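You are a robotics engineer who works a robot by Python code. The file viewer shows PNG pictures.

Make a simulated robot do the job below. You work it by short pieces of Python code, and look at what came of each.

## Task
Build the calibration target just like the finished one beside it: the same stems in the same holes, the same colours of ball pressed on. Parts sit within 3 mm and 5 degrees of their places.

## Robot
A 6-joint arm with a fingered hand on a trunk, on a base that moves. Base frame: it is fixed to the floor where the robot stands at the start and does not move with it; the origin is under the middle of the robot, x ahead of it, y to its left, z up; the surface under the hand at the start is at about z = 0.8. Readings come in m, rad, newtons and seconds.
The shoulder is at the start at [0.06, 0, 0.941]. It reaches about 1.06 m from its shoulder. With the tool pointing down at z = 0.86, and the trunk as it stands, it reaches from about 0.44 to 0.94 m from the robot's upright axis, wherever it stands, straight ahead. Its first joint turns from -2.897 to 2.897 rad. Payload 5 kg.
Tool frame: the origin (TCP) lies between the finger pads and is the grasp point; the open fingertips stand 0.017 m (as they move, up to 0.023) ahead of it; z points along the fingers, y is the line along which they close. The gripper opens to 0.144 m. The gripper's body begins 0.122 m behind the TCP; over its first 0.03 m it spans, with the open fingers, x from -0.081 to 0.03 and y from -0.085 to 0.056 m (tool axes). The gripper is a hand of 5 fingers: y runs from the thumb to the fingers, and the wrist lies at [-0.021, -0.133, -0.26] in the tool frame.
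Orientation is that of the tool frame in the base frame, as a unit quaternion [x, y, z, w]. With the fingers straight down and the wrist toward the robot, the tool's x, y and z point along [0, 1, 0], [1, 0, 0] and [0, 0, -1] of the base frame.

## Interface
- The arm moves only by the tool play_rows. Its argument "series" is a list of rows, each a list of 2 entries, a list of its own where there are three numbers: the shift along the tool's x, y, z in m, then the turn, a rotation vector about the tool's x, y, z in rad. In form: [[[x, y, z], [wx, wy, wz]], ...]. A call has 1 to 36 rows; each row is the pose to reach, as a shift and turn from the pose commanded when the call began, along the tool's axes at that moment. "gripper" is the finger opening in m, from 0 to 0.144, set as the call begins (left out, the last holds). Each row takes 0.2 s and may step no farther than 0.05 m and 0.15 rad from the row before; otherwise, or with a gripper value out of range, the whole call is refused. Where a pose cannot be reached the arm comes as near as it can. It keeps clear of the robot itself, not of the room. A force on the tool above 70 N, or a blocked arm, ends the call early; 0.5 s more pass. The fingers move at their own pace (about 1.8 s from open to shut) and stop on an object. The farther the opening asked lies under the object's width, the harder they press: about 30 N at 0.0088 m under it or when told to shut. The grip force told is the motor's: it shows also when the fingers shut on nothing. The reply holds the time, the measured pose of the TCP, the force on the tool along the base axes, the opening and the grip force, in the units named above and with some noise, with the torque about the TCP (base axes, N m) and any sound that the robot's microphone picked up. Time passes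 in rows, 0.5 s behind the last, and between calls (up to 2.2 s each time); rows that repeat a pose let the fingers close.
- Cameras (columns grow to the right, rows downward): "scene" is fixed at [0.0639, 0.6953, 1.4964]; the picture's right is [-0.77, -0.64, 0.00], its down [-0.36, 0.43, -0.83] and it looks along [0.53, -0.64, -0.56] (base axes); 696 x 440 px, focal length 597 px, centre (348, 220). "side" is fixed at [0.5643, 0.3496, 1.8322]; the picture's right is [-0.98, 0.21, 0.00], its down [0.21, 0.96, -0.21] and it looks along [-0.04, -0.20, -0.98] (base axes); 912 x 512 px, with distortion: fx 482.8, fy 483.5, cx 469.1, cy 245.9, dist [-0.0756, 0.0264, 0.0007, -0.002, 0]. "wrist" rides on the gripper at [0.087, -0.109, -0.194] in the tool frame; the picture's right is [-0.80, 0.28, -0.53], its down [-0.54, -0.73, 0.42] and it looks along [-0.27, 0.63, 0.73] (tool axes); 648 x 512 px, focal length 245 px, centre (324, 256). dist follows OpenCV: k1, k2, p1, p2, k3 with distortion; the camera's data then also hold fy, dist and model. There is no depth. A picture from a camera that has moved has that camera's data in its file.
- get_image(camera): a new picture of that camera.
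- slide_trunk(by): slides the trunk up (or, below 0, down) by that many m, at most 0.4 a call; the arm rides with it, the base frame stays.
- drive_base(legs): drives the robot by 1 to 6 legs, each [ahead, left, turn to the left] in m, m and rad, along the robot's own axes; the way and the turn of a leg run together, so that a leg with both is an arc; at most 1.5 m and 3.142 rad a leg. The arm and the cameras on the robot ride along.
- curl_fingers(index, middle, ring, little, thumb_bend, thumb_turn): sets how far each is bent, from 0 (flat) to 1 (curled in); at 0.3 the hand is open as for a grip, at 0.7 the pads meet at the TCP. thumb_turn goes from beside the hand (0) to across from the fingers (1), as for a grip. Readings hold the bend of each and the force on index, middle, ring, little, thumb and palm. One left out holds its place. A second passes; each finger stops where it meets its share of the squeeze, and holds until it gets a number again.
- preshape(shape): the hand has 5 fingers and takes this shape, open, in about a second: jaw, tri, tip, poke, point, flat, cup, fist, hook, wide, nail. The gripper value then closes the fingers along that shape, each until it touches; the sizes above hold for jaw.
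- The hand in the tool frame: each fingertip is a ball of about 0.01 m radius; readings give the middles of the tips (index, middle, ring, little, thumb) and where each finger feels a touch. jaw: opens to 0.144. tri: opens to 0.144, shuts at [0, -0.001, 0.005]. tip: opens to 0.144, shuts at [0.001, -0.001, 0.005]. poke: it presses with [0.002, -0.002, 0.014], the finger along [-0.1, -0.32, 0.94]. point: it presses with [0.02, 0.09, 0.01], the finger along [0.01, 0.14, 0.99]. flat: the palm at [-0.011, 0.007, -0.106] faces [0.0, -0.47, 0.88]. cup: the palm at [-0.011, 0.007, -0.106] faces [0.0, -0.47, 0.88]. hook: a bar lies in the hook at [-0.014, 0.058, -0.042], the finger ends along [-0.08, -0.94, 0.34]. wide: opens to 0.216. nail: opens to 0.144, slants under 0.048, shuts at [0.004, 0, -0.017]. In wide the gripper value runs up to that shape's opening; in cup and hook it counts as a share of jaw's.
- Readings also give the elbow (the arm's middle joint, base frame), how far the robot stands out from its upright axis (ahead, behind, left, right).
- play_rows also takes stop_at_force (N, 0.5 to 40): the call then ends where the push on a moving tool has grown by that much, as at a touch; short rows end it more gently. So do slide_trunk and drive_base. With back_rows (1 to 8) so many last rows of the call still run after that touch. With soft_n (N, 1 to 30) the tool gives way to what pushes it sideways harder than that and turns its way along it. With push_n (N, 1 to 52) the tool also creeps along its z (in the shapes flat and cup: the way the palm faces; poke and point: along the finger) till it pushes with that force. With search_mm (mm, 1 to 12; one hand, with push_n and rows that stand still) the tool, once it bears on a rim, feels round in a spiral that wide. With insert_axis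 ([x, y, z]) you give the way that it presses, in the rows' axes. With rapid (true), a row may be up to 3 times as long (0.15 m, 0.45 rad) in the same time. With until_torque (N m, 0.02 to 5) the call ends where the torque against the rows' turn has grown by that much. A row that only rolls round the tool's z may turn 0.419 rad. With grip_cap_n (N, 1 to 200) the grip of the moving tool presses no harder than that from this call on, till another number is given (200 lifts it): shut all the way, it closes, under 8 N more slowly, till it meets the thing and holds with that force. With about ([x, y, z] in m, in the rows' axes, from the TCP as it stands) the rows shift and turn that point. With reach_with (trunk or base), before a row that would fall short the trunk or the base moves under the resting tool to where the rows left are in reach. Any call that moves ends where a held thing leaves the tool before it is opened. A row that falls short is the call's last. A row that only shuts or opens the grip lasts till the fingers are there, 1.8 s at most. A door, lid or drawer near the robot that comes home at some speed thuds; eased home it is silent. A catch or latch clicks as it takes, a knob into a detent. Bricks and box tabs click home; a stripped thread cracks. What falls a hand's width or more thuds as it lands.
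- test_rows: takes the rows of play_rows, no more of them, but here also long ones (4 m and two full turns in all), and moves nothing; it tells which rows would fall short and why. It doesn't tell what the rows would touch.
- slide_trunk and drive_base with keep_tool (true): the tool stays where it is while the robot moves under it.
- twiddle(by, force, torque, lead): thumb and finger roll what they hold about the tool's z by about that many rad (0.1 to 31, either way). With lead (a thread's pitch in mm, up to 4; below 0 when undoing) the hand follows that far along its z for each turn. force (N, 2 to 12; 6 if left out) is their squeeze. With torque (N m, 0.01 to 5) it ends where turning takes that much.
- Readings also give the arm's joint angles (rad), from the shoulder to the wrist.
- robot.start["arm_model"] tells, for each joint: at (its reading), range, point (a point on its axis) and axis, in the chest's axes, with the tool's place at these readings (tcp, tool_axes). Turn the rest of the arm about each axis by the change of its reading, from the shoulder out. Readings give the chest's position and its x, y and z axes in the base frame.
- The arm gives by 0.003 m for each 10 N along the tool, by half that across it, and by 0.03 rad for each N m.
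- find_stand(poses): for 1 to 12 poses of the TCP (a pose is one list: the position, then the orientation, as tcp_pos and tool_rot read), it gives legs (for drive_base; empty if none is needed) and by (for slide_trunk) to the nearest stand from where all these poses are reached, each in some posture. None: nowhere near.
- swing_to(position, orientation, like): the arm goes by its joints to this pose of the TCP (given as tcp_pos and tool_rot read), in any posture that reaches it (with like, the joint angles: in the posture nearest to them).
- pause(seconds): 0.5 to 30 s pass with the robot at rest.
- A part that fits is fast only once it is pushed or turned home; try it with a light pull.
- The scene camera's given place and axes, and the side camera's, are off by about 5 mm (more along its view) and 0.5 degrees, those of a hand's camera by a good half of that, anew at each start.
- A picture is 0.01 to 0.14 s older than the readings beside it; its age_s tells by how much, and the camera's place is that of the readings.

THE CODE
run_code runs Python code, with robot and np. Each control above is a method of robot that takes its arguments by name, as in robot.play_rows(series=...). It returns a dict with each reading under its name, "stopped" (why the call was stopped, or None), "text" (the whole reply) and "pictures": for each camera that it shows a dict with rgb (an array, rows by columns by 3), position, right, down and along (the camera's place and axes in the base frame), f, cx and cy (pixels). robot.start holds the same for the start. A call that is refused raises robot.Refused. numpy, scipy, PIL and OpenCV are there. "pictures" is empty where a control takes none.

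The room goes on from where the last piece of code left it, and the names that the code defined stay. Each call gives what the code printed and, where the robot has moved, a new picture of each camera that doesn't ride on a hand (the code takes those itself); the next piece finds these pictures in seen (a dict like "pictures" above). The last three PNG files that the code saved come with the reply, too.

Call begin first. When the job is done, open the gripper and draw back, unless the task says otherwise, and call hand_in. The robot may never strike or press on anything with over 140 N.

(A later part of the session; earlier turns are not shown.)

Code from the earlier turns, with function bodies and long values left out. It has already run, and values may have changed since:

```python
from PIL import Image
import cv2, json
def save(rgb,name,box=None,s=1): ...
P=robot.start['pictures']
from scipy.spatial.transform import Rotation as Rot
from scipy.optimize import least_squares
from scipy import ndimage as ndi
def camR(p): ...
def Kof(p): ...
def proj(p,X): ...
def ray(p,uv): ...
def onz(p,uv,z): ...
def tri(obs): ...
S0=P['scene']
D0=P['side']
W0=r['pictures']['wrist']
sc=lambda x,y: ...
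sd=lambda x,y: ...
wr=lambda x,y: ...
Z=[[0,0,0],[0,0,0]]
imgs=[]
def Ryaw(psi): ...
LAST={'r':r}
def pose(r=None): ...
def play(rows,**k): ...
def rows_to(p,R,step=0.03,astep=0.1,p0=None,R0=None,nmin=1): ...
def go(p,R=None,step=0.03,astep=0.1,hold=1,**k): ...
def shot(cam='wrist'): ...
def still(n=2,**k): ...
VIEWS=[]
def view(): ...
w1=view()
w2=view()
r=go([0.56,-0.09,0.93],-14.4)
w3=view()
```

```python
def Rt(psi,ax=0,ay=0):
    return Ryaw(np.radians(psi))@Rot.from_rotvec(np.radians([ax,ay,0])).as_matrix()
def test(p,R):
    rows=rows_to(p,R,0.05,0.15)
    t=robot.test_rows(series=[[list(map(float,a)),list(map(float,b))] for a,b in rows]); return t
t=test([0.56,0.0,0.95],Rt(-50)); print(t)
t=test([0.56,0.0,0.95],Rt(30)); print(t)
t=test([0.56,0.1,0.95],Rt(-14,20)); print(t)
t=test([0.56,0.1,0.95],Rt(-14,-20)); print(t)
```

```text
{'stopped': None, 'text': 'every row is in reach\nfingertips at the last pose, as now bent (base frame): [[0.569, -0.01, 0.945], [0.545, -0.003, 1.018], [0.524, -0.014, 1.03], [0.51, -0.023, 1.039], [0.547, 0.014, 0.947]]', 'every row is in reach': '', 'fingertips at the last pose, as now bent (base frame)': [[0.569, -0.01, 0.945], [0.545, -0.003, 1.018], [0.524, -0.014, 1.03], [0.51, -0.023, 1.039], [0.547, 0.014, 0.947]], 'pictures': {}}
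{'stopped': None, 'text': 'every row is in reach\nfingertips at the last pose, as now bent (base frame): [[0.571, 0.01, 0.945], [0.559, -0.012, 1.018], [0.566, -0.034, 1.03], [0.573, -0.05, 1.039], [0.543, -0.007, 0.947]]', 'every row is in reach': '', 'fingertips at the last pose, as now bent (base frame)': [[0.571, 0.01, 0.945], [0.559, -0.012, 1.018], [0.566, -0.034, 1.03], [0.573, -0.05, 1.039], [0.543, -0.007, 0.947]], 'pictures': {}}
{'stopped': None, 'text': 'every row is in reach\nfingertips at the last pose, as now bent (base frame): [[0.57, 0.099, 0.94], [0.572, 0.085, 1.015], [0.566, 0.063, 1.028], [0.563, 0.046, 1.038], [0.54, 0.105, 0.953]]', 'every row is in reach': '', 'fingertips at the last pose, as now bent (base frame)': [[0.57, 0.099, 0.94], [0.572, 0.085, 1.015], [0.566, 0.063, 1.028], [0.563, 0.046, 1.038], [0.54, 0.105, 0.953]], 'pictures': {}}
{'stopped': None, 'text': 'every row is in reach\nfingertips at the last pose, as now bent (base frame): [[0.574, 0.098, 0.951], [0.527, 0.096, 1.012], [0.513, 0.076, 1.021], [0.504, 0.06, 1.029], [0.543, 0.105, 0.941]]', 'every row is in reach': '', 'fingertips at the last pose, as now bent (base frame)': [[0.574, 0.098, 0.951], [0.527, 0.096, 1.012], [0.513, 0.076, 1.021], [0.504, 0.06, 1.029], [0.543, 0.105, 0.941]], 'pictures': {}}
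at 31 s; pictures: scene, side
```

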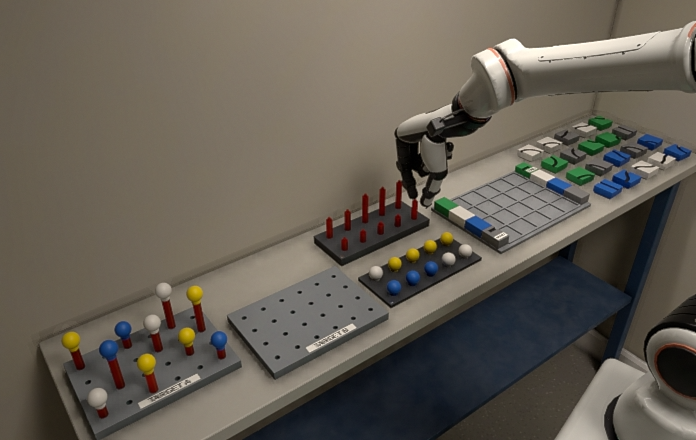

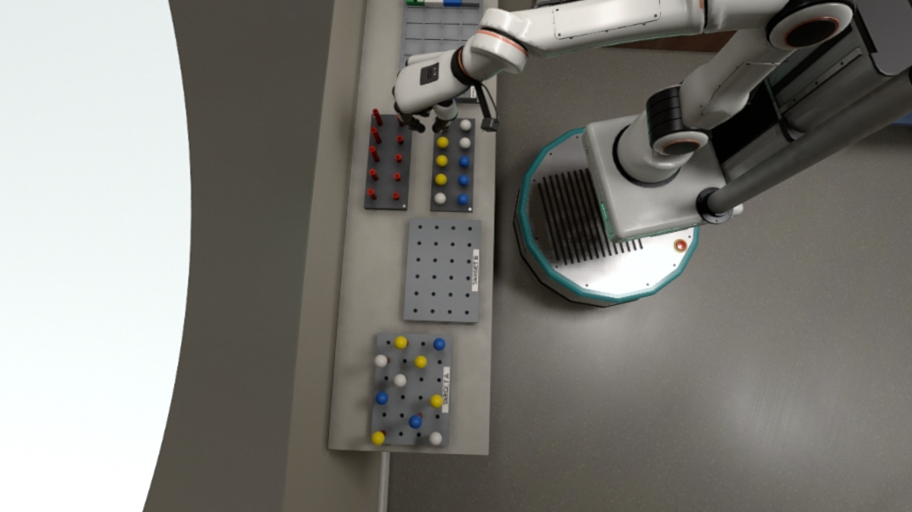

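```python
poses=[([0.56,-0.02,0.95],Rt(-14)),([0.56,0.02,0.95],Rt(-50)),([0.58,0.10,0.95],Rt(-65)),([0.58,0.10,0.95],Rt(-14,-20)),([0.58,0.12,0.95],Rt(-14,15)),
([0.58,0.14,0.95],Rt(25)),([0.60,0.20,0.95],Rt(50)),([0.58,0.08,0.95],Rt(0,0,20)),([0.58,0.08,0.95],Rt(-14,0,-20)),([0.62,0.28,0.96],Rt(-14)),([0.62,0.38,0.97],Rt(-14)),([0.58,0.10,0.90],Rt(-14)),([0.60,0.0,0.93],Rt(-14))]
for i,(p,R) in enumerate(poses):
    if i==11: go([0.58,0.10,0.97],R)
    if i==12: go([0.58,0.10,0.94],R)
    t=test(p,R)
    if 'every row is in reach' not in t: print(i,t['text']); continue
    r=go(p,R); w=view(); print(i,r['tcp_pos'],r['joint angles'],r['contact_force'],r['chest position'])
ims=[v['p']['rgb'] for v in VIEWS]
while len(ims)%4: ims.append(ims[0]*0)
save(np.vstack([np.hstack(ims[i:i+4]) for i in range(0,len(ims),4)]),'a.png',None,0.75)
```

```text
0 [0.5586, -0.0196, 0.9514] [0.023, -0.227, 0.0, 2.096, -0.414, 0.752, 0.155] [0.0, 0.0, 0.0] [0.0002, 0.0007, 0.939]
1 [0.5593, 0.02, 0.9488] [-0.271, -0.089, 0.0, 1.967, -1.031, 1.26, 1.073] [-0.1, 0.6, -0.4] [0.0003, 0.0009, 0.939]
2 [0.5803, 0.1031, 0.9511] [-0.445, 0.133, 0.0, 1.716, -1.147, 1.616, 1.265] [-0.4, -0.1, -0.1] [0.0005, 0.0012, 0.939]
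3 [0.5788, 0.0984, 0.951] [-0.4, -0.265, 0.0, 2.288, -1.372, 0.661, 1.358] [-0.7, -0.2, 0.3] [0.0001, 0.001, 0.939]
4 [0.5803, 0.1204, 0.949] [-0.241, 0.063, 0.0, 1.738, -0.525, 1.183, 0.239] [-0.2, -0.6, -0.5] [0.0005, 0.001, 0.939]
5 [0.5816, 0.1387, 0.9486] [-0.157, -0.084, 0.0, 1.96, 0.068, 0.756, -0.634] [-0.4, 0.3, 0.0] [0.0004, 0.001, 0.939]
6 [0.5987, 0.2007, 0.9506] [-0.178, 0.093, 0.0, 1.763, 0.284, 0.983, -1.243] [-0.4, 0.2, 0.7] [0.0006, 0.0011, 0.939]
7 [0.5798, 0.0795, 0.9496] [0.079, -0.138, 0.0, 2.072, 0.379, 0.737, -0.511] [0.9, -0.2, 0.3] [0.0004, 0.0008, 0.939]
8 [0.5806, 0.0807, 0.951] [-0.415, 0.007, 0.0, 1.881, -1.091, 1.189, 0.562] [-0.7, 1.5, 0.4] [0.0005, 0.0011, 0.939]
9 [0.62, 0.2792, 0.9601] [-0.599, 0.192, 0.0, 1.618, -0.887, 1.117, 0.787] [0.2, 0.7, 0.4] [0.0011, 0.002, 0.94]
10 [0.6185, 0.3799, 0.9712] [-0.745, 0.374, 0.0, 1.351, -0.965, 1.307, 0.817] [-0.9, 0.1, 0.6] [0.0011, 0.0022, 0.94]
11 [0.5817, 0.0997, 0.9007] [-0.279, -0.079, 0.0, 2.08, -0.726, 0.73, 0.693] [0.0, 0.7, -0.4] [0.0005, 0.0004, 0.94]
12 [0.6005, 0.0003, 0.9299] [-0.024, -0.089, 0.0, 2.016, -0.456, 0.703, 0.265] [-0.6, -0.2, 0.4] [0.0004, 0.0002, 0.94]
at 64 s; pictures: scene, side, a.png
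```

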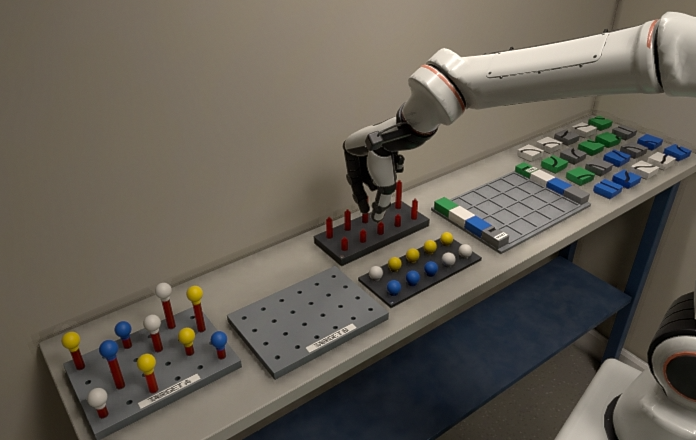

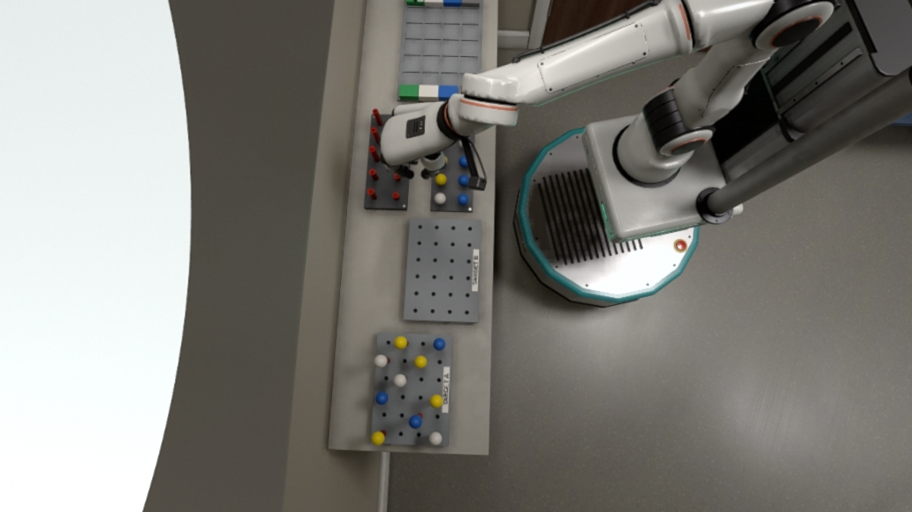

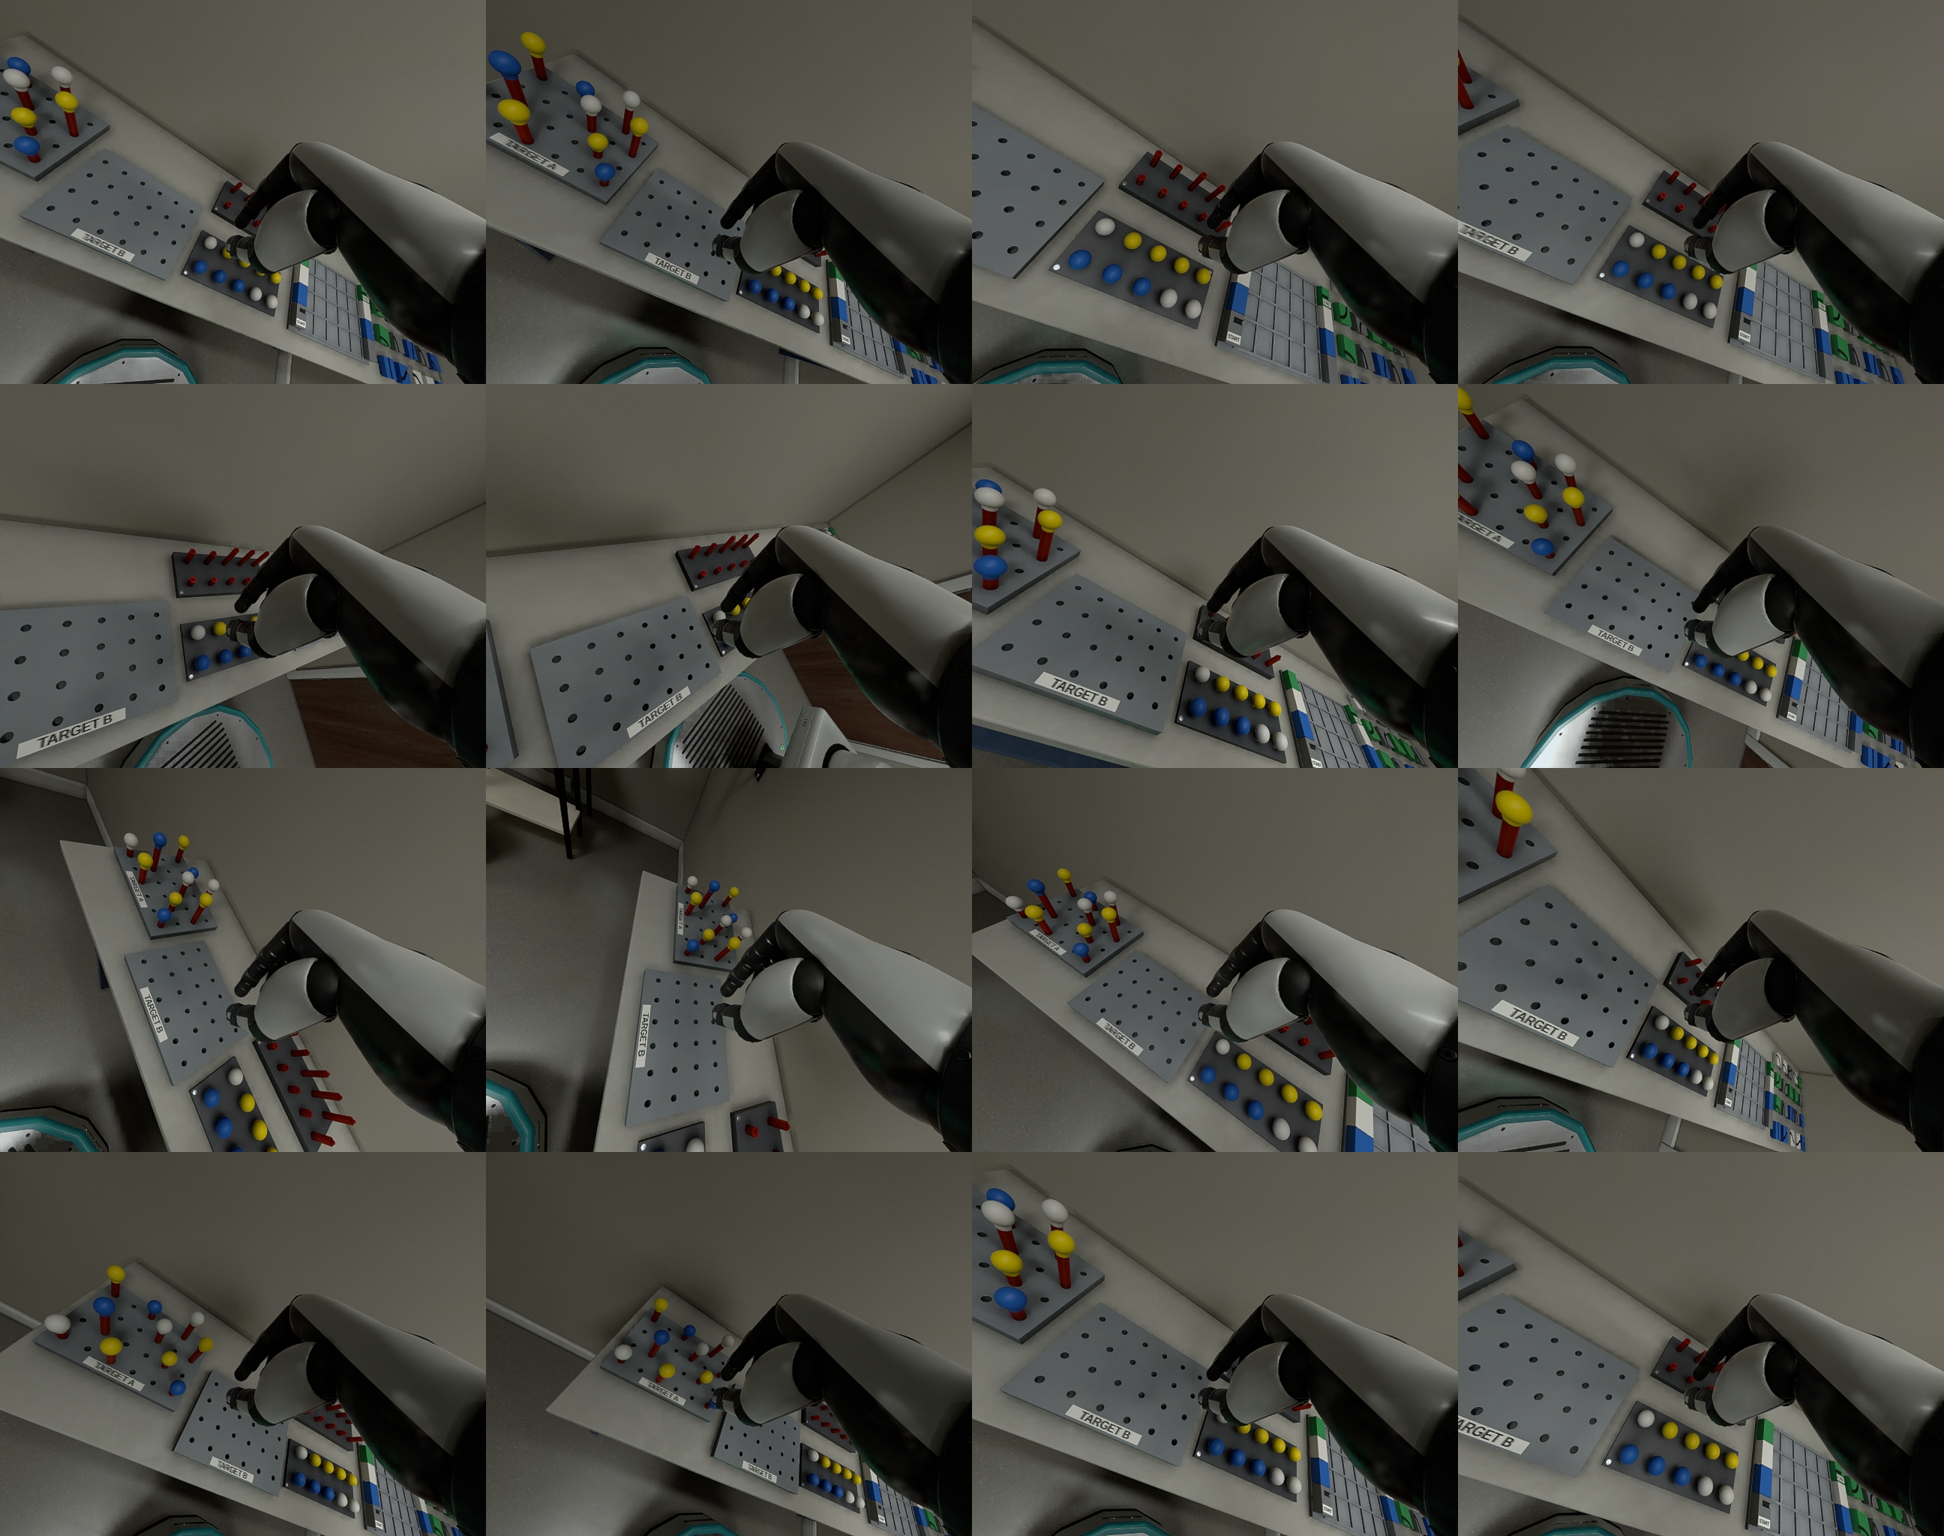

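```python
def grid(g,i,j):  # i along table (left), j toward wall
    x,y,z,a,pi,pj=g; n=np.array([np.cos(a),np.sin(a),0]);u=np.array([-np.sin(a),np.cos(a),0])
    return np.array([x,y,z])+u*pi*i+n*pj*j
def corr(p,c):
    q=dict(p);R=camR(p);q['position']=np.asarray(p['position'])+R.T@c[:3]
    R2=Rot.from_rotvec(c[3:6]).as_matrix()@R; q['right'],q['down'],q['along']=R2
    if len(c)>6: q['cx']=p['cx']+c[6];q['cy']=p['cy']+c[7]
    return q
def rect(p,X,half=0.009,res=0.00025,e1=(1,0,0),e2=(0,1,0)):
    s=np.arange(-half,half+1e-9,res);a,b=np.meshgrid(s,s)
    pts=X+a.reshape(-1,1)*np.array(e1)+b.reshape(-1,1)*np.array(e2)
    uv=proj(p,pts).reshape(len(s),len(s),2).astype(np.float32)
    if uv[...,0].min()<0 or uv[...,1].min()<0 or uv[...,0].max()>p['rgb'].shape[1]-1 or uv[...,1].max()>p['rgb'].shape[0]-1: return None,s
    return cv2.remap(p['rgb'].astype(np.float32),uv[...,0],uv[...,1],cv2.INTER_LINEAR),s
def findhole(p,X,half=0.011):
    if (X-p['position'])@p['along']<0.05: return None
    im,s=rect(p,X,half)
    if im is None: return None
    g=im.mean(2);bg=np.median(g)
    if bg<45: return None
    m=g<bg*0.72; m=ndi.binary_fill_holes(m); l,n=ndi.label(m)
    if n==0: return None
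    best=None
    for k in range(1,n+1):
        mk=l==k;A=mk.sum()*0.0625
        if not 20<A<75 or mk[0].any() or mk[-1].any() or mk[:,0].any() or mk[:,-1].any(): continue
        cy,cx=ndi.center_of_mass(mk); yy,xx=np.nonzero(mk); ev=np.linalg.eigvalsh(np.cov(xx,yy))
        if ev[1]/ev[0]>1.5: continue
        best=(X+np.array([s[0]+cx*0.00025,s[0]+cy*0.00025,0]),np.sqrt(A/np.pi)*2)
    return best
gB=np.array([0.512,0.1032,0.8235,np.radians(-14.2),0.0357,0.0357])
cw=np.zeros(8);cs=np.zeros(8);cd=np.zeros(8)
cams=[('w',v['p']) for v in VIEWS]+[('w',W0),('s',S0),('d',D0)]
for it in range(3):
    C={'w':cw,'s':cs,'d':cd};obs=[];dia=[]
    for k,(t,p) in enumerate(cams):
        q=corr(p,C[t])
        for i in range(6):
            for j in range(4):
                h=findhole(q,grid(gB,i,j))
                if h is not None: obs.append((k,i,j,proj(q,h[0])[0]));dia.append(h[1])
    by={k:[o for o in obs if o[0]==k] for k in range(len(cams))}
    def res(x,full=False):
        g=x[:6];C={'w':x[6:14],'s':x[14:22],'d':x[22:30]};e=x[30:].reshape(-1,6);out=[]
        for k,(t,p) in enumerate(cams):
            if not by[k]: continue
            q=corr(p,C[t])
            if t=='w': q=corr(q,e[k])
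            out.append((proj(q,[grid(g,o[1],o[2]) for o in by[k]])-np.array([o[3] for o in by[k]])).ravel()/0.2)
        if full: return out
        pr=[C['w']/np.array([.003]*3+[.005]*3+[.5,.5]),C['s']/np.array([.005]*3+[.009]*3+[.5,.5]),C['d']/np.array([.005]*3+[.009]*3+[.5,.5]),(e/np.array([.0003]*3+[.001]*3)).ravel()]
        return np.concatenate(out+pr)
    x0=np.r_[gB,cw,cs,cd,np.zeros(6*(len(cams)-2))]
    sol=least_squares(res,x0,loss='soft_l1',x_scale=0.001);x=sol.x
    gB,cw,cs,cd=x[:6],x[6:14],x[14:22],x[22:30]
    print(len(obs),np.median(dia),gB,np.degrees(gB[3]));print(cw,cs,cd)
print([round(float(np.std(o)*0.2),2) for o in res(x,True)]);print(x[30:].reshape(-1,6)*1000)
cov=np.linalg.inv(sol.jac.T@sol.jac);print(np.sqrt(np.diag(cov))[:14]*1000)
```

```text
380 8.565654018541943 [ 0.5154  0.1059  0.8202 -0.2443  0.0359  0.0359] -13.99543805970322
[ 0.0012 -0.0001 -0.0022 -0.0006  0.001  -0.0014 -0.3074 -0.384 ] [ 0.     -0.0019 -0.0038  0.003   0.003  -0.0075  0.0063 -0.0102] [-0.0014  0.0004 -0.0015  0.005   0.0028  0.0036  0.0058 -0.0322]
404 8.69474542287756 [ 0.5154  0.1058  0.8202 -0.2442  0.0359  0.0359] -13.993389840903488
[ 0.0012 -0.0001 -0.0021 -0.0006  0.001  -0.0014 -0.2852 -0.3565] [ 0.0001 -0.0018 -0.0037  0.0029  0.003  -0.0075  0.0077 -0.0101] [-0.0014  0.0004 -0.0013  0.005   0.0029  0.0036  0.0065 -0.0323]
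404 8.69474542287756 [ 0.5154  0.1058  0.8202 -0.2443  0.0359  0.0359] -13.994607145486025
[ 0.0012 -0.0001 -0.0021 -0.0006  0.001  -0.0014 -0.2936 -0.3581] [ 0.0001 -0.0018 -0.0037  0.0029  0.003  -0.0076  0.0077 -0.01  ] [-0.0014  0.0004 -0.0014  0.005   0.0028  0.0036  0.0065 -0.0322]
[0.05, 0.04, 0.08, 0.05, 0.04, 0.05, 0.04, 0.04, 0.04, 0.05, 0.04, 0.05, 0.05, 0.04, 0.04, 0.04, 0.05, 0.04, 0.05]
[[-0.0783 -0.0765  0.5996 -0.571  -0.2766  0.3796]
 [ 0.1078  0.5739  0.0346  1.3541 -0.2954  1.3101]
 [-0.3811  0.063   0.2102  0.6089  0.1029  0.2806]
 [ 0.3851 -0.3841 -0.2204 -0.5017 -0.3534 -1.6426]
 [ 0.0264  0.2652 -0.1046  0.3502  0.454   1.6336]
 [-0.414  -0.7299  0.1453 -1.3024  0.4359 -1.3968]
 [-0.2473  0.1067 -0.1936  1.105   0.6415 -0.9892]
 [ 0.0255 -0.136   0.6102 -0.672  -0.5298 -0.0431]
 [ 0.0926  0.1754 -0.1155  0.5509 -0.3362  0.3455]
 [ 0.246  -0.7993 -0.3059 -0.7679 -1.1049 -0.3264]
 [-0.1303  0.091   0.0107  0.391   0.767   0.6264]
 [ 1.0331  0.7858 -0.6633  1.5579 -0.2394  0.4352]
 [ 0.1386 -0.1558  0.0383 -0.4584 -0.5518 -0.4742]
 [-0.346  -0.0487  0.0422 -0.3173  1.7469 -0.4317]
 [ 0.1144  0.396  -0.2785  1.11   -0.134   0.0372]
 [ 0.2007  0.0229  0.3257 -0.4772 -0.6993  0.8674]
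 [-0.4745 -0.3551  0.0353 -1.3163  2.7915 -1.0603]]
[  0.3827   0.4046   0.9683   1.1814   0.0447   0.0486   0.6542   0.6183   0.7846   1.1307   1.0319   1.0276 176.9783 219.2926]
at 64 s; pictures: none, as the robot has not moved
```

```python
# nominal tool->camera transform
Ts=[];Rs=[]
for v in VIEWS:
    p0,R0=pose(v['r']); Ts.append(R0.T@(v['p']['position']-p0)); Rs.append(camR(v['p'])@R0)
print(np.mean(Ts,0),np.std(Ts,0)); RC=Rot.from_matrix(Rs).mean().as_matrix(); TC=np.mean(Ts,0); print(RC, (Rot.from_matrix(Rs)*Rot.from_matrix(RC).inv()).as_rotvec().std(0))
def toolpose(p):
    R=camR(p).T@RC; return np.asarray(p['position'])-R@TC,R
def withpose(p,t,R):
    q=dict(p);q['position']=t+R@TC;q['right'],q['down'],q['along']=RC@R.T;return q
def perturb(p,e):
    t,R=toolpose(p);return withpose(p,t+e[:3],Rot.from_rotvec(e[3:]).as_matrix()@R)
def res(x,full=False):
    g=x[:6];C={'w':x[6:14],'s':x[14:22],'d':x[22:30]};e=x[30:].reshape(-1,6);out=[]
    for k,(t,p) in enumerate(cams):
        if not by[k]: continue
        q=corr(perturb(p,e[k]) if t=='w' else p,C[t])
        out.append((proj(q,[grid(g,o[1],o[2]) for o in by[k]])-np.array([o[3] for o in by[k]])).ravel()/0.07)
    if full: return out
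    m=np.array([0]*6+[-.5,-.5])
    pr=[(C['w']-m)/np.array([.003]*3+[.005]*3+[.1,.1]),(C['s']-m)/np.array([.005]*3+[.009]*3+[.1,.1]),(C['d']-m)/np.array([.005]*3+[.009]*3+[.5,.5]),(e/np.array([.0003]*3+[.001]*3)).ravel(),[(g[4]-g[5])/1e-5]]
    return np.concatenate(out+pr)
sol=least_squares(res,x,loss='soft_l1',x_scale=0.001);x=sol.x
gB,cw,cs,cd=x[:6],x[6:14],x[14:22],x[22:30];E=x[30:].reshape(-1,6)
print(gB*1000,cw*1000,cs,cd,sep='\n');print(E*1000)
cov=np.linalg.inv(sol.jac.T@sol.jac);print(np.sqrt(np.diag(cov))[:14]*1000)
```

```text
[ 0.0874 -0.1101 -0.1946] [0.0012 0.0011 0.0009]
[[-0.7965  0.2836 -0.5341]
 [-0.5425 -0.7252  0.424 ]
 [-0.267   0.6274  0.7314]] [0.0016 0.0011 0.0011]
[ 515.5234  105.6365  820.0408 -244.4987   35.9416   35.9358]
[   1.2691   -0.2244   -1.6511   -0.4514    1.3595   -1.6113 -426.5837 -485.1948]
[ 0.0004 -0.0023 -0.0038  0.0026  0.004  -0.0079 -0.4999 -0.5002]
[-0.0047 -0.0024 -0.0017  0.0064  0.001   0.0039 -0.5366 -0.5769]
[[ 0.5759 -0.0089 -0.3485 -1.08   -0.4424  0.5624]
 [-0.7847 -0.4221 -0.1319 -1.1742  1.3349  0.4732]
 [-0.0441  0.3636 -0.7833 -0.2526  0.6887 -0.183 ]
 [ 0.3154 -0.0222  0.9993  0.1341 -0.2638 -1.3037]
 [-0.3019  0.2634 -0.0086  0.1857  0.3795  1.384 ]
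 [ 1.7344 -0.1319  0.0548 -0.2536  0.2691 -0.2319]
 [-0.6147  0.3374 -0.4494  1.6265 -0.2119 -0.7023]
 [ 0.6943 -0.1063 -0.3411 -1.1237 -0.167   0.092 ]
 [-0.3649 -0.5585  0.2532 -0.1367 -0.4956  0.0615]
 [ 0.1495  0.4015  1.3107  0.6796 -0.1711 -0.4813]
 [-0.2844  0.1246  0.0143 -0.1697  0.5349  0.9647]
 [-1.3396 -0.8069  1.0309  0.8341  0.4255 -0.5739]
 [ 0.3378 -0.1195  0.6744  1.1694 -0.4236 -0.6085]
 [ 0.1036  0.9432 -0.4386  0.7406  0.0107  0.5079]
 [-0.8891 -0.2115  0.1249  0.2254 -0.4892 -0.4836]
 [ 0.2934 -0.5206 -0.0962 -0.2855 -0.2087  0.8113]
 [ 0.0997  2.0873 -0.0919  0.7873  0.0101  0.4894]]
[ 0.3425  0.3416  0.9315  0.8366  0.0396  0.0401  0.6129  0.5319  0.7141  0.6526  0.6121  0.7061 68.4959 68.4522]
at 64 s; pictures: none, as the robot has not moved
```

```python
def pnp(p,c=None,ret=False):
    # camera pose from B's holes
    q=corr(p,cw if c is None else c);o=[]
    for i in range(6):
        for j in range(4):
            h=findhole(q,grid(gB,i,j))
            if h is not None:o.append((grid(gB,i,j),proj(q,h[0])[0]))
    X=np.array([a for a,b in o]);U=np.array([b for a,b in o])
    s=least_squares(lambda e:np.r_[(proj(corr(perturb(p,e),cw),X)-U).ravel()/0.07,e/np.array([.001]*3+[.003]*3)],np.zeros(6),loss='soft_l1',x_scale=.001)
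    return perturb(p,s.x),len(o)
go([0.58,0.08,0.93],-14)
for k in range(8):
    r=still(2);w=shot();w2=shot();t,R=toolpose(w);t2,R2=toolpose(w2);q,n=pnp(w);t3,R3=toolpose(q)
    R0=Rt(-14);f=lambda R:np.round(Rot.from_matrix(R@R0.T).as_rotvec()*1000,1)
    print(r['t'],r['tcp_pos'],f(pose(r)[1]),t,f(R),t2,'|',t3,f(R3),n,r['joint angles'])
```

```text
65.6 [0.5795, 0.0804, 0.9305] [ 1.2 -1.6  0.5] [0.5809 0.0802 0.9295] [ 0.1 -1.2 -1.7] [0.5809 0.0802 0.9295] | [0.58   0.0804 0.9292] [ 0.4 -0.7 -0.7] 24 [-0.234, -0.119, 0.0, 2.047, -0.665, 0.782, 0.559]
66.1 [0.5795, 0.0804, 0.9305] [ 1.2 -1.6  0.5] [0.5808 0.0802 0.9294] [ 0.5 -1.2 -1.9] [0.5808 0.0802 0.9294] | [0.58   0.0804 0.9293] [ 0.5 -0.8 -0.8] 24 [-0.234, -0.119, 0.0, 2.047, -0.663, 0.782, 0.559]
66.6 [0.5795, 0.0804, 0.9305] [ 1.2 -1.6  0.5] [0.5808 0.0802 0.9294] [ 0.6 -1.1 -1.9] [0.5808 0.0802 0.9294] | [0.58   0.0804 0.9292] [ 0.5 -0.8 -0.9] 24 [-0.234, -0.119, 0.0, 2.047, -0.663, 0.782, 0.559]
67.1 [0.5795, 0.0804, 0.9305] [ 1.2 -1.6  0.5] [0.5808 0.0802 0.9294] [ 0.6 -1.1 -1.9] [0.5808 0.0802 0.9294] | [0.58   0.0804 0.9292] [ 0.5 -0.8 -0.9] 24 [-0.234, -0.119, 0.0, 2.047, -0.663, 0.782, 0.559]
67.6 [0.5795, 0.0804, 0.9305] [ 1.2 -1.6  0.5] [0.5808 0.0802 0.9294] [ 0.5 -1.1 -1.9] [0.5808 0.0802 0.9294] | [0.58   0.0804 0.9292] [ 0.6 -0.7 -0.9] 24 [-0.234, -0.119, 0.0, 2.047, -0.663, 0.782, 0.559]
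68.1 [0.5795, 0.0804, 0.9305] [ 1.2 -1.6  0.5] [0.5808 0.0802 0.9294] [ 0.5 -1.1 -1.9] [0.5808 0.0802 0.9294] | [0.58   0.0804 0.9292] [ 0.5 -0.8 -0.8] 24 [-0.234, -0.119, 0.0, 2.047, -0.663, 0.782, 0.559]
68.6 [0.5795, 0.0804, 0.9305] [ 1.2 -1.6  0.5] [0.5808 0.0802 0.9294] [ 0.5 -1.1 -1.9] [0.5808 0.0802 0.9294] | [0.58   0.0804 0.9292] [ 0.5 -0.8 -0.9] 24 [-0.234, -0.119, 0.0, 2.047, -0.663, 0.782, 0.559]
69.1 [0.5795, 0.0804, 0.9304] [ 1.2 -1.6  0.5] [0.5808 0.0802 0.9294] [ 0.5 -1.1 -1.9] [0.5808 0.0802 0.9294] | [0.58   0.0804 0.9292] [ 0.5 -0.8 -0.8] 24 [-0.234, -0.119, 0.0, 2.047, -0.663, 0.782, 0.559]
at 69 s; pictures: scene, side
```

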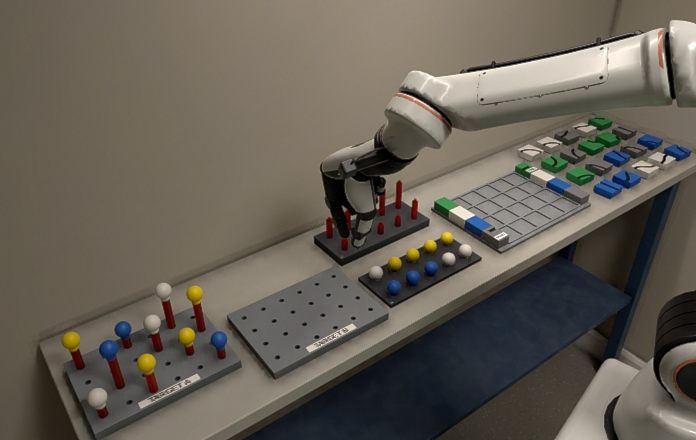

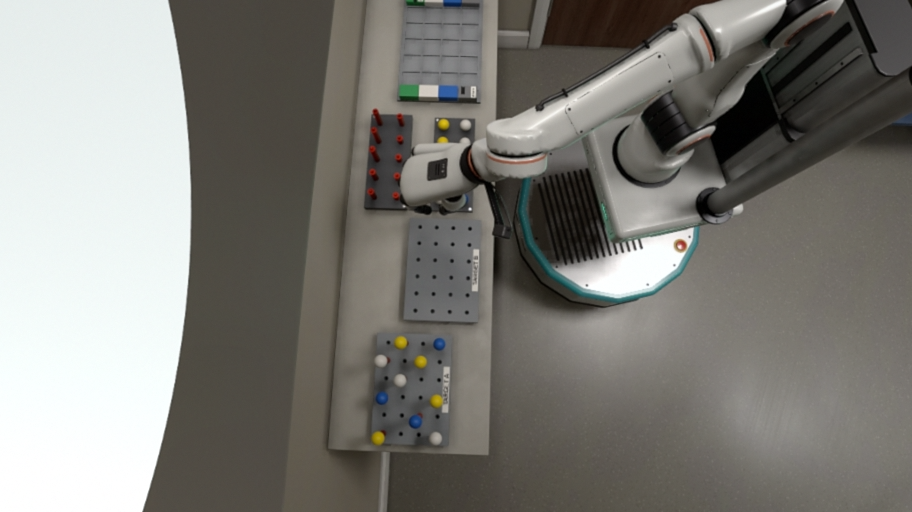

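```python
CV=[corr(perturb(p,E[k]),cw) for k,(t,p) in enumerate(cams) if t=='w']
SC=corr(S0,cs);DC=corr(D0,cd)
PSI=np.degrees(gB[3]);nn=np.array([np.cos(gB[3]),np.sin(gB[3]),0]);uu=np.array([-np.sin(gB[3]),np.cos(gB[3]),0]);zz=np.array([0,0,1.])
O=grid(gB,0,0)
def T(X): X=np.asarray(X)-O; return np.stack([X@uu,X@nn,X@zz],-1)*1000   # table coords mm (u left, n to wall, h over plate)
def W(u,n,h): return O+(uu*u+nn*n+zz*h)/1000
def look(p,X,half=0.02,res=0.0002):
    v=X-p['position'];v/=np.linalg.norm(v);e1=np.cross(v,zz);e1/=np.linalg.norm(e1);e2=np.cross(v,e1)
    if v@p['along']<0.2: return None,None,e1,e2
    im,s=rect(p,X,half,res,e1,e2);return im,s,e1,e2
def colmask(im,c):
    R,G,B=im[...,0],im[...,1],im[...,2];S=R+G+B+10
    if c=='y': return (G-B)/S
    if c=='b': return (B-R)/S
    if c=='r': return (R-G)/S
    if c=='w': return S/400
def findball(p,X,c,r0=0.0125,arc=(-180,180)):
    im,s,e1,e2=look(p,X,0.019)
    if im is None: return None
    m=colmask(im,c).astype(np.float32) if c!='w' else None
    ang=np.radians(np.arange(arc[0],arc[1],6));rr=np.arange(0.008,0.017,0.0001)
    cen=np.zeros(2)
    imb=cv2.GaussianBlur(im,(0,0),1.5)
    for it in range(2):
        xs=(cen[0]+np.outer(np.sin(ang),rr)-s[0])/0.0002;ys=(cen[1]-np.outer(np.cos(ang),rr)-s[0])/0.0002
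        pr=cv2.remap(imb,xs.astype(np.float32),ys.astype(np.float32),cv2.INTER_LINEAR)
        f={'y':pr[...,1]+pr[...,0]-2*pr[...,2],'b':pr[...,2]-pr[...,0],'w':pr.sum(2)}[c]
        d=-(f[:,8:]-f[:,:-8]);
        if c=='w': d=np.abs(d)
        k=d.argmax(1);rad=rr[k+4];w=d.max(1)
        pts=np.c_[cen[0]+np.sin(ang)*rad,cen[1]-np.cos(ang)*rad];ok=w>6
        if ok.sum()<15: return None
        so=least_squares(lambda z:(np.linalg.norm(pts[ok]-z[:2],axis=1)-z[2])/0.0002,[cen[0],cen[1],r0],loss='cauchy',x_scale=.001)
        cen=so.x[:2]
    inl=(np.abs(so.fun)<2).sum()/len(ang)
    return X+e1*cen[0]+e2*cen[1],so.x[2],inl
def triball(X,c,views,minin=0.6,**k):
    for it in range(3):
        ob=[];rs=[]
        for p in views:
            b=findball(p,X,c,**k)
            if b and b[2]>minin: ob.append((p,proj(p,b[0])[0]));rs.append(b[1])
        if len(ob)<2: return None
        X,e=tri(ob)
        good=[o for o,ee in zip(ob,e) if np.linalg.norm(ee)<max(0.6,2*np.median(np.linalg.norm(e,axis=1)))]
        if len(good)>=2: X,e=tri(good)
    return X,np.median(rs),len(good),np.abs(e).max()
Aballs=[('y',(283,1009),(464,402)),('b',(437,1015),(537,538)),('w',(203,1083),(370,392)),('y',(363,1087),(440,526)),('w',(281,1161),(336,489)),('b',(207,1231),(249,508)),('y',(425,1243),(320,608)),('b',(342,1326),(206,566)),('y',(191,1391),(93,542)),('w',(423,1393),(173,712))]
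AB=[]
for c,a,b in Aballs:
    X,_=tri([(DC,sd(*a)),(SC,sc(*b))]);t=triball(X,c,CV+[SC,DC],arc=(-130,130));AB.append((c,t[0]));print(c,T(X).round(1),T(t[0]).round(1),t[1:])
Tb=[('w',(440,433),(1007,339)),('y',(443,357),(1064,311)),('y',(447,283),(1118,285)),('y',(450,209),(1170,259)),('y',(454,138),(1220,235)),('b',(532,436),(1062,382)),('b',(535,360),(1119,353)),('b',(537,285),(1174,325)),('w',(540,212),(1225,297)),('w',(542,141),(1276,271))]
TB=[]
for c,a,b in Tb:
    X,_=tri([(DC,sd(*a)),(SC,sc(*b))]);t=triball(X,c,CV+[SC,DC],arc=(-130,130));TB.append((c,t[0]));print(c,T(X).round(1),T(t[0]).round(1),t[1:])
```

```text
y [246.8 123.9  75.3] [247.2 123.7  76.7] (np.float64(0.01198640358275014), 12, np.float64(0.5))
b [246.4  52.4  35.7] [246.7  51.8  36.7] (np.float64(0.011734948692628106), 10, np.float64(0.1))
w [282.8 159.8  75.7] [283.1 159.1  77.4] (np.float64(0.011626576115584151), 12, np.float64(0.5))
y [282.7  87.1  37.7] [282.8  87.7  36.7] (np.float64(0.011857689488379992), 11, np.float64(0.2))
w [318.8 123.1  56. ] [318.6 123.1  57. ] (np.float64(0.012290100862186982), 10, np.float64(0.4))
b [355.1 160.2  34.9] [355.1 158.9  37. ] (np.float64(0.011489501015128682), 10, np.float64(0.3))
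y [354.   51.8  55.6] [354.5  51.4  56.6] (np.float64(0.011939612837876529), 8, np.float64(0.2))
b [390.7  87.4  76. ] [390.6  86.9  76.6] (np.float64(0.011789854515638527), 8, np.float64(0.2))
y [427.  159.7  54.5] [426.8 158.6  57. ] (np.float64(0.011610388300183426), 9, np.float64(0.4))
w [426.4  50.6  36.4] [426.6  50.7  36.8] (np.float64(0.012200534351736701), 6, np.float64(0.4))
w [-64.9  67.8   2.3] [-64.6  67.7   3.2] (np.float64(0.01239197794826898), 14, np.float64(0.2))
y [-108.9   68.1    2.7] [-108.5   67.6    4.1] (np.float64(0.0118907487486632), 13, np.float64(0.3))
y [-152.3   67.9    2.9] [-152.3   67.8    4. ] (np.float64(0.01196220132721672), 14, np.float64(0.3))
y [-196.3   68.3    3.4] [-196.    67.9    4.6] (np.float64(0.011884919642219082), 14, np.float64(0.3))
y [-239.5   68.1    3.6] [-240.1   68.4    3.5] (np.float64(0.011848765676473796), 12, np.float64(0.2))
b [-65.2  17.3   2.9] [-64.9  17.5   4.2] (np.float64(0.011805117703281229), 17, np.float64(0.3))
b [-108.8   17.3    3.1] [-108.6   17.7    4.4] (np.float64(0.011812559043051073), 16, np.float64(0.2))
b [-153.    17.8    2.8] [-152.5   17.8    4.4] (np.float64(0.011793387589411421), 14, np.float64(0.2))
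w [-195.6   17.8    4.6] [-196.5   18.3    3.6] (np.float64(0.012355514558832738), 15, np.float64(0.2))
w [-239.2   18.1    4.7] [-240.    18.4    3.6] (np.float64(0.012325492476722306), 13, np.float64(0.4))
at 69 s; pictures: none, as the robot has not moved
```

```python
def crop(p,X,half=0.03,res=0.00015,gain=1.6):
    im,s,e1,e2=look(p,X,half,res)
    n=len(np.arange(-half,half+1e-9,res))
    if im is None: return np.zeros((n,n,3),np.uint8)
    return np.clip(255*(im/255*gain)**0.8,0,255).astype(np.uint8)
def tile(ims,n):
    ims=list(ims)
    while len(ims)%n: ims.append(ims[0]*0)
    return np.vstack([np.hstack(ims[i:i+n]) for i in range(0,len(ims),n)])
print(T(onz(SC,[sc(913,265),sc(968,241),sc(1022,218),sc(1073,194),sc(1123,173),sc(869,229),sc(923,205),sc(975,183),sc(1026,161),sc(1075,140)],0.82)).round(1))
print(T(onz(DC,[sd(268,430),sd(273,353),sd(278,278),sd(283,204),sd(288,134),sd(176,428),sd(183,353),sd(189,278),sd(194,204),sd(199,133)],0.82)).round(1))
ims=[crop(CV[k],AB[0][1]-[0,0,0.015]) for k in (0,1,6,14)]+[crop(CV[k],W(-75,150,15),0.03) for k in (2,4,8,9)]+[crop(CV[k],TB[5][1],0.03) for k in (2,6,11,8)]
save(tile(ims,4),'a.png')
```

```text
[[ -64.6  164.4   -0. ]
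 [-108.4  164.2   -0. ]
 [-152.6  163.5   -0. ]
 [-197.6  164.9   -0. ]
 [-241.3  164.    -0. ]
 [ -64.6  213.7   -0. ]
 [-109.2  214.8   -0. ]
 [-152.9  214.9   -0. ]
 [-197.6  215.3   -0. ]
 [-242.1  215.7   -0. ]]
[[ -64.4  162.3   -0. ]
 [-108.9  162.6   -0. ]
 [-153.1  162.8   -0. ]
 [-197.5  163.    -0. ]
 [-240.4  163.1   -0. ]
 [ -63.9  213.    -0. ]
 [-107.3  212.5   -0. ]
 [-151.5  212.7   -0. ]
 [-196.   213.4   -0. ]
 [-239.5  213.9   -0. ]]
at 69 s; pictures: a.png
```

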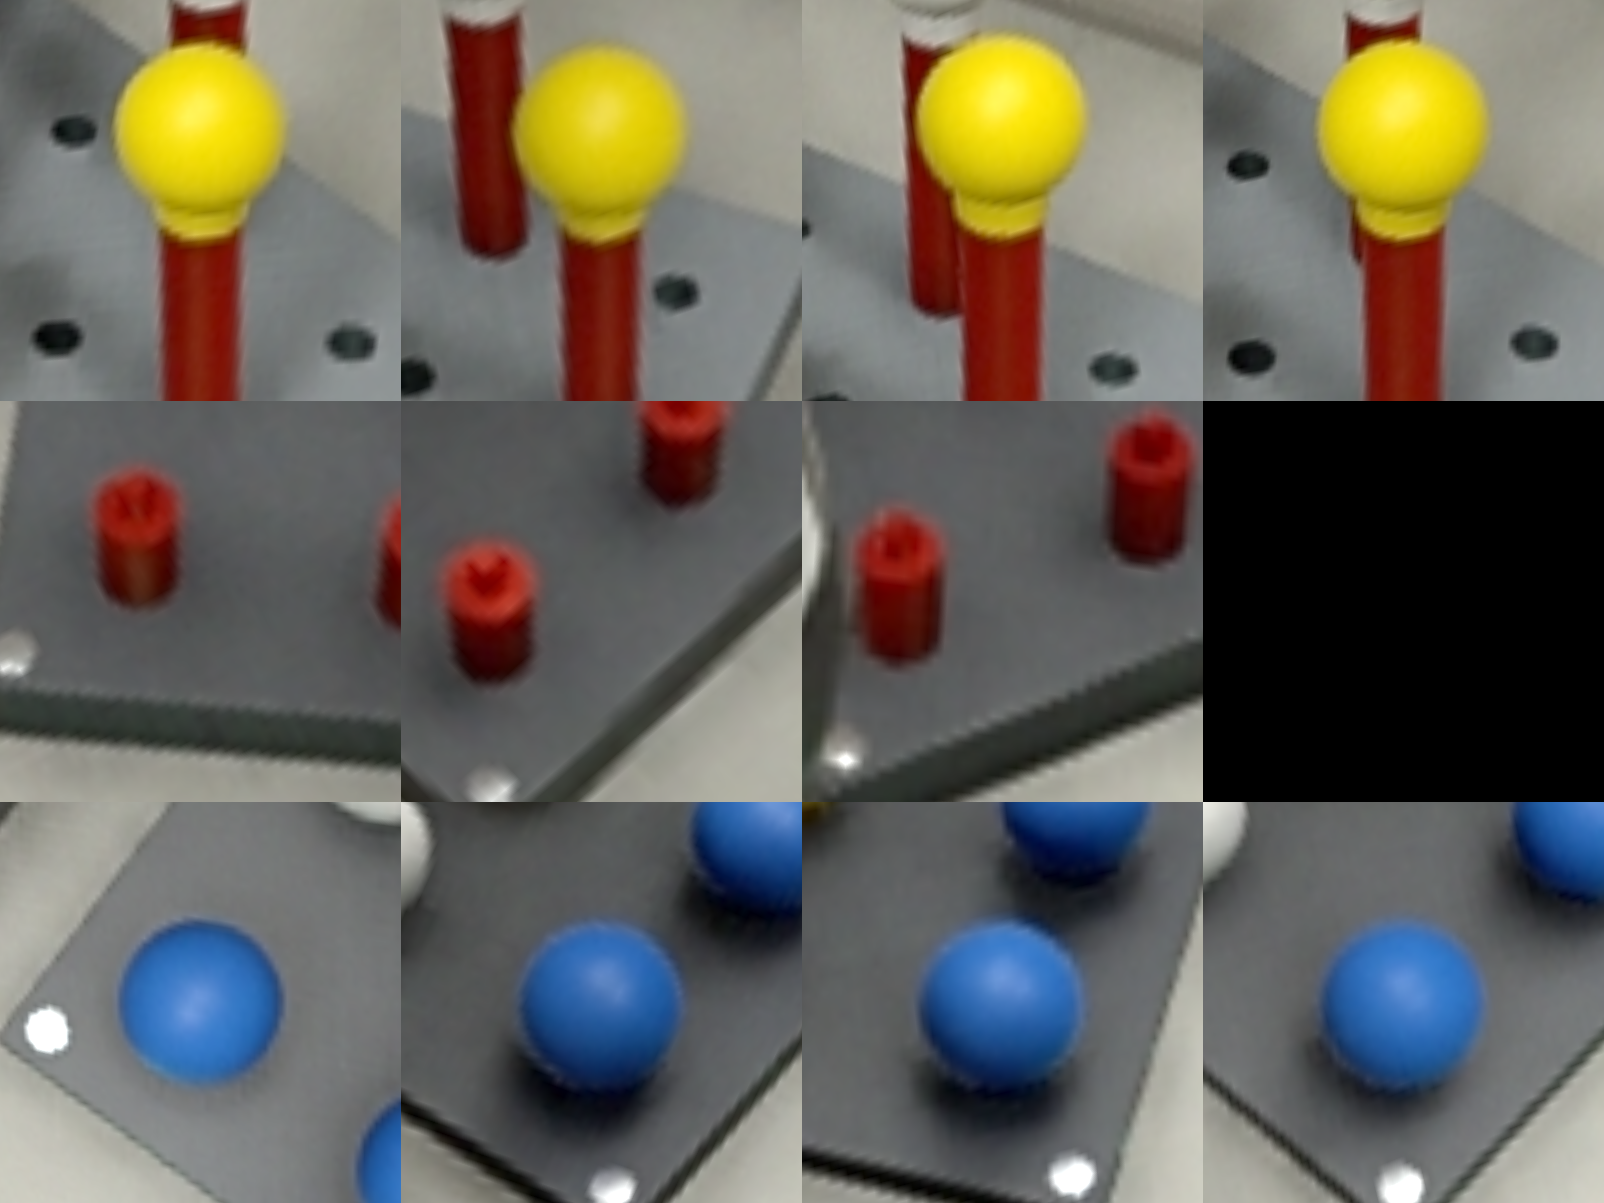

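```python
def ortho(p,u0,u1,n0,n1,h,res=0.5):
    U,N=np.meshgrid(np.arange(u1,u0,-res),np.arange(n1,n0,-res))
    X=O+(U.reshape(-1,1)*uu+N.reshape(-1,1)*nn+h*zz)/1000
    uv=proj(p,X).reshape(*U.shape,2).astype(np.float32)
    im=cv2.remap(p['rgb'],uv[...,0],uv[...,1],cv2.INTER_LINEAR)
    return np.clip(im*1.5,0,255).astype(np.uint8)
ims=[]
for p in [CV[0],CV[1],CV[4],CV[6],CV[7],CV[9],CV[13],SC,DC]:
    im=ortho(p,-50,520,240,300,-20,0.5).copy()
    for n in range(240,301,10): im[int((300-n)*2)-1 if n<300 else 0,:20]=[255,0,0]
    ims.append(im)
    a=im[:,700:900].mean((1,2)); d=np.diff(ndi.gaussian_filter1d(a,1)); pk=[(300-(k+.5)*.5,round(d[k],1)) for k in range(2,len(d)-2) if abs(d[k])>0.6 and abs(d[k])>=abs(d[k-1]) and abs(d[k])>abs(d[k+1])]
    print(T(p['position']).round(),pk)
save(np.vstack(ims),'a.png',None,1.3)
save(CV[9]['rgb']*1.5,'b.png',(150,0,450,250),5)
```

```text
[ 39. -73. 358.] [(298.75, np.float64(-0.9)), (290.25, np.float64(-1.1)), (283.25, np.float64(-2.0)), (276.25, np.float64(6.2)), (264.25, np.float64(0.8))]
[162. -82. 306.] [(298.75, np.float64(-0.8)), (293.75, np.float64(-1.0)), (283.25, np.float64(-2.0)), (276.75, np.float64(6.1))]
[ 64.  24. 326.] [(287.25, np.float64(-2.5)), (278.25, np.float64(-1.0)), (275.25, np.float64(9.1)), (268.75, np.float64(1.0)), (265.75, np.float64(0.8)), (261.75, np.float64(0.6)), (258.25, np.float64(0.6))]
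[  95. -107.  277.] [(293.25, np.float64(-0.9)), (284.75, np.float64(-2.6)), (277.25, np.float64(6.2)), (261.75, np.float64(0.7))]
[116.   4. 348.] [(295.25, np.float64(-0.9)), (291.25, np.float64(-1.3)), (282.25, np.float64(-1.7)), (275.75, np.float64(7.4)), (266.75, np.float64(0.9)), (261.75, np.float64(0.7))]
[ 51. -70. 327.] []
[379. -76. 347.] [(243.25, np.float64(0.7))]
[ 464. -583.  680.] [(285.75, np.float64(-2.5)), (276.75, np.float64(5.8)), (262.25, np.float64(0.9))]
[ 247.   -7. 1014.] [(284.75, np.float64(-2.0)), (279.25, np.float64(-1.5)), (274.25, np.float64(6.5)), (265.25, np.float64(1.2)), (261.25, np.float64(0.7)), (258.75, np.float64(0.7)), (254.75, np.float64(0.6)), (253.25, np.float64(0.6))]
at 69 s; pictures: a.png, b.png
```

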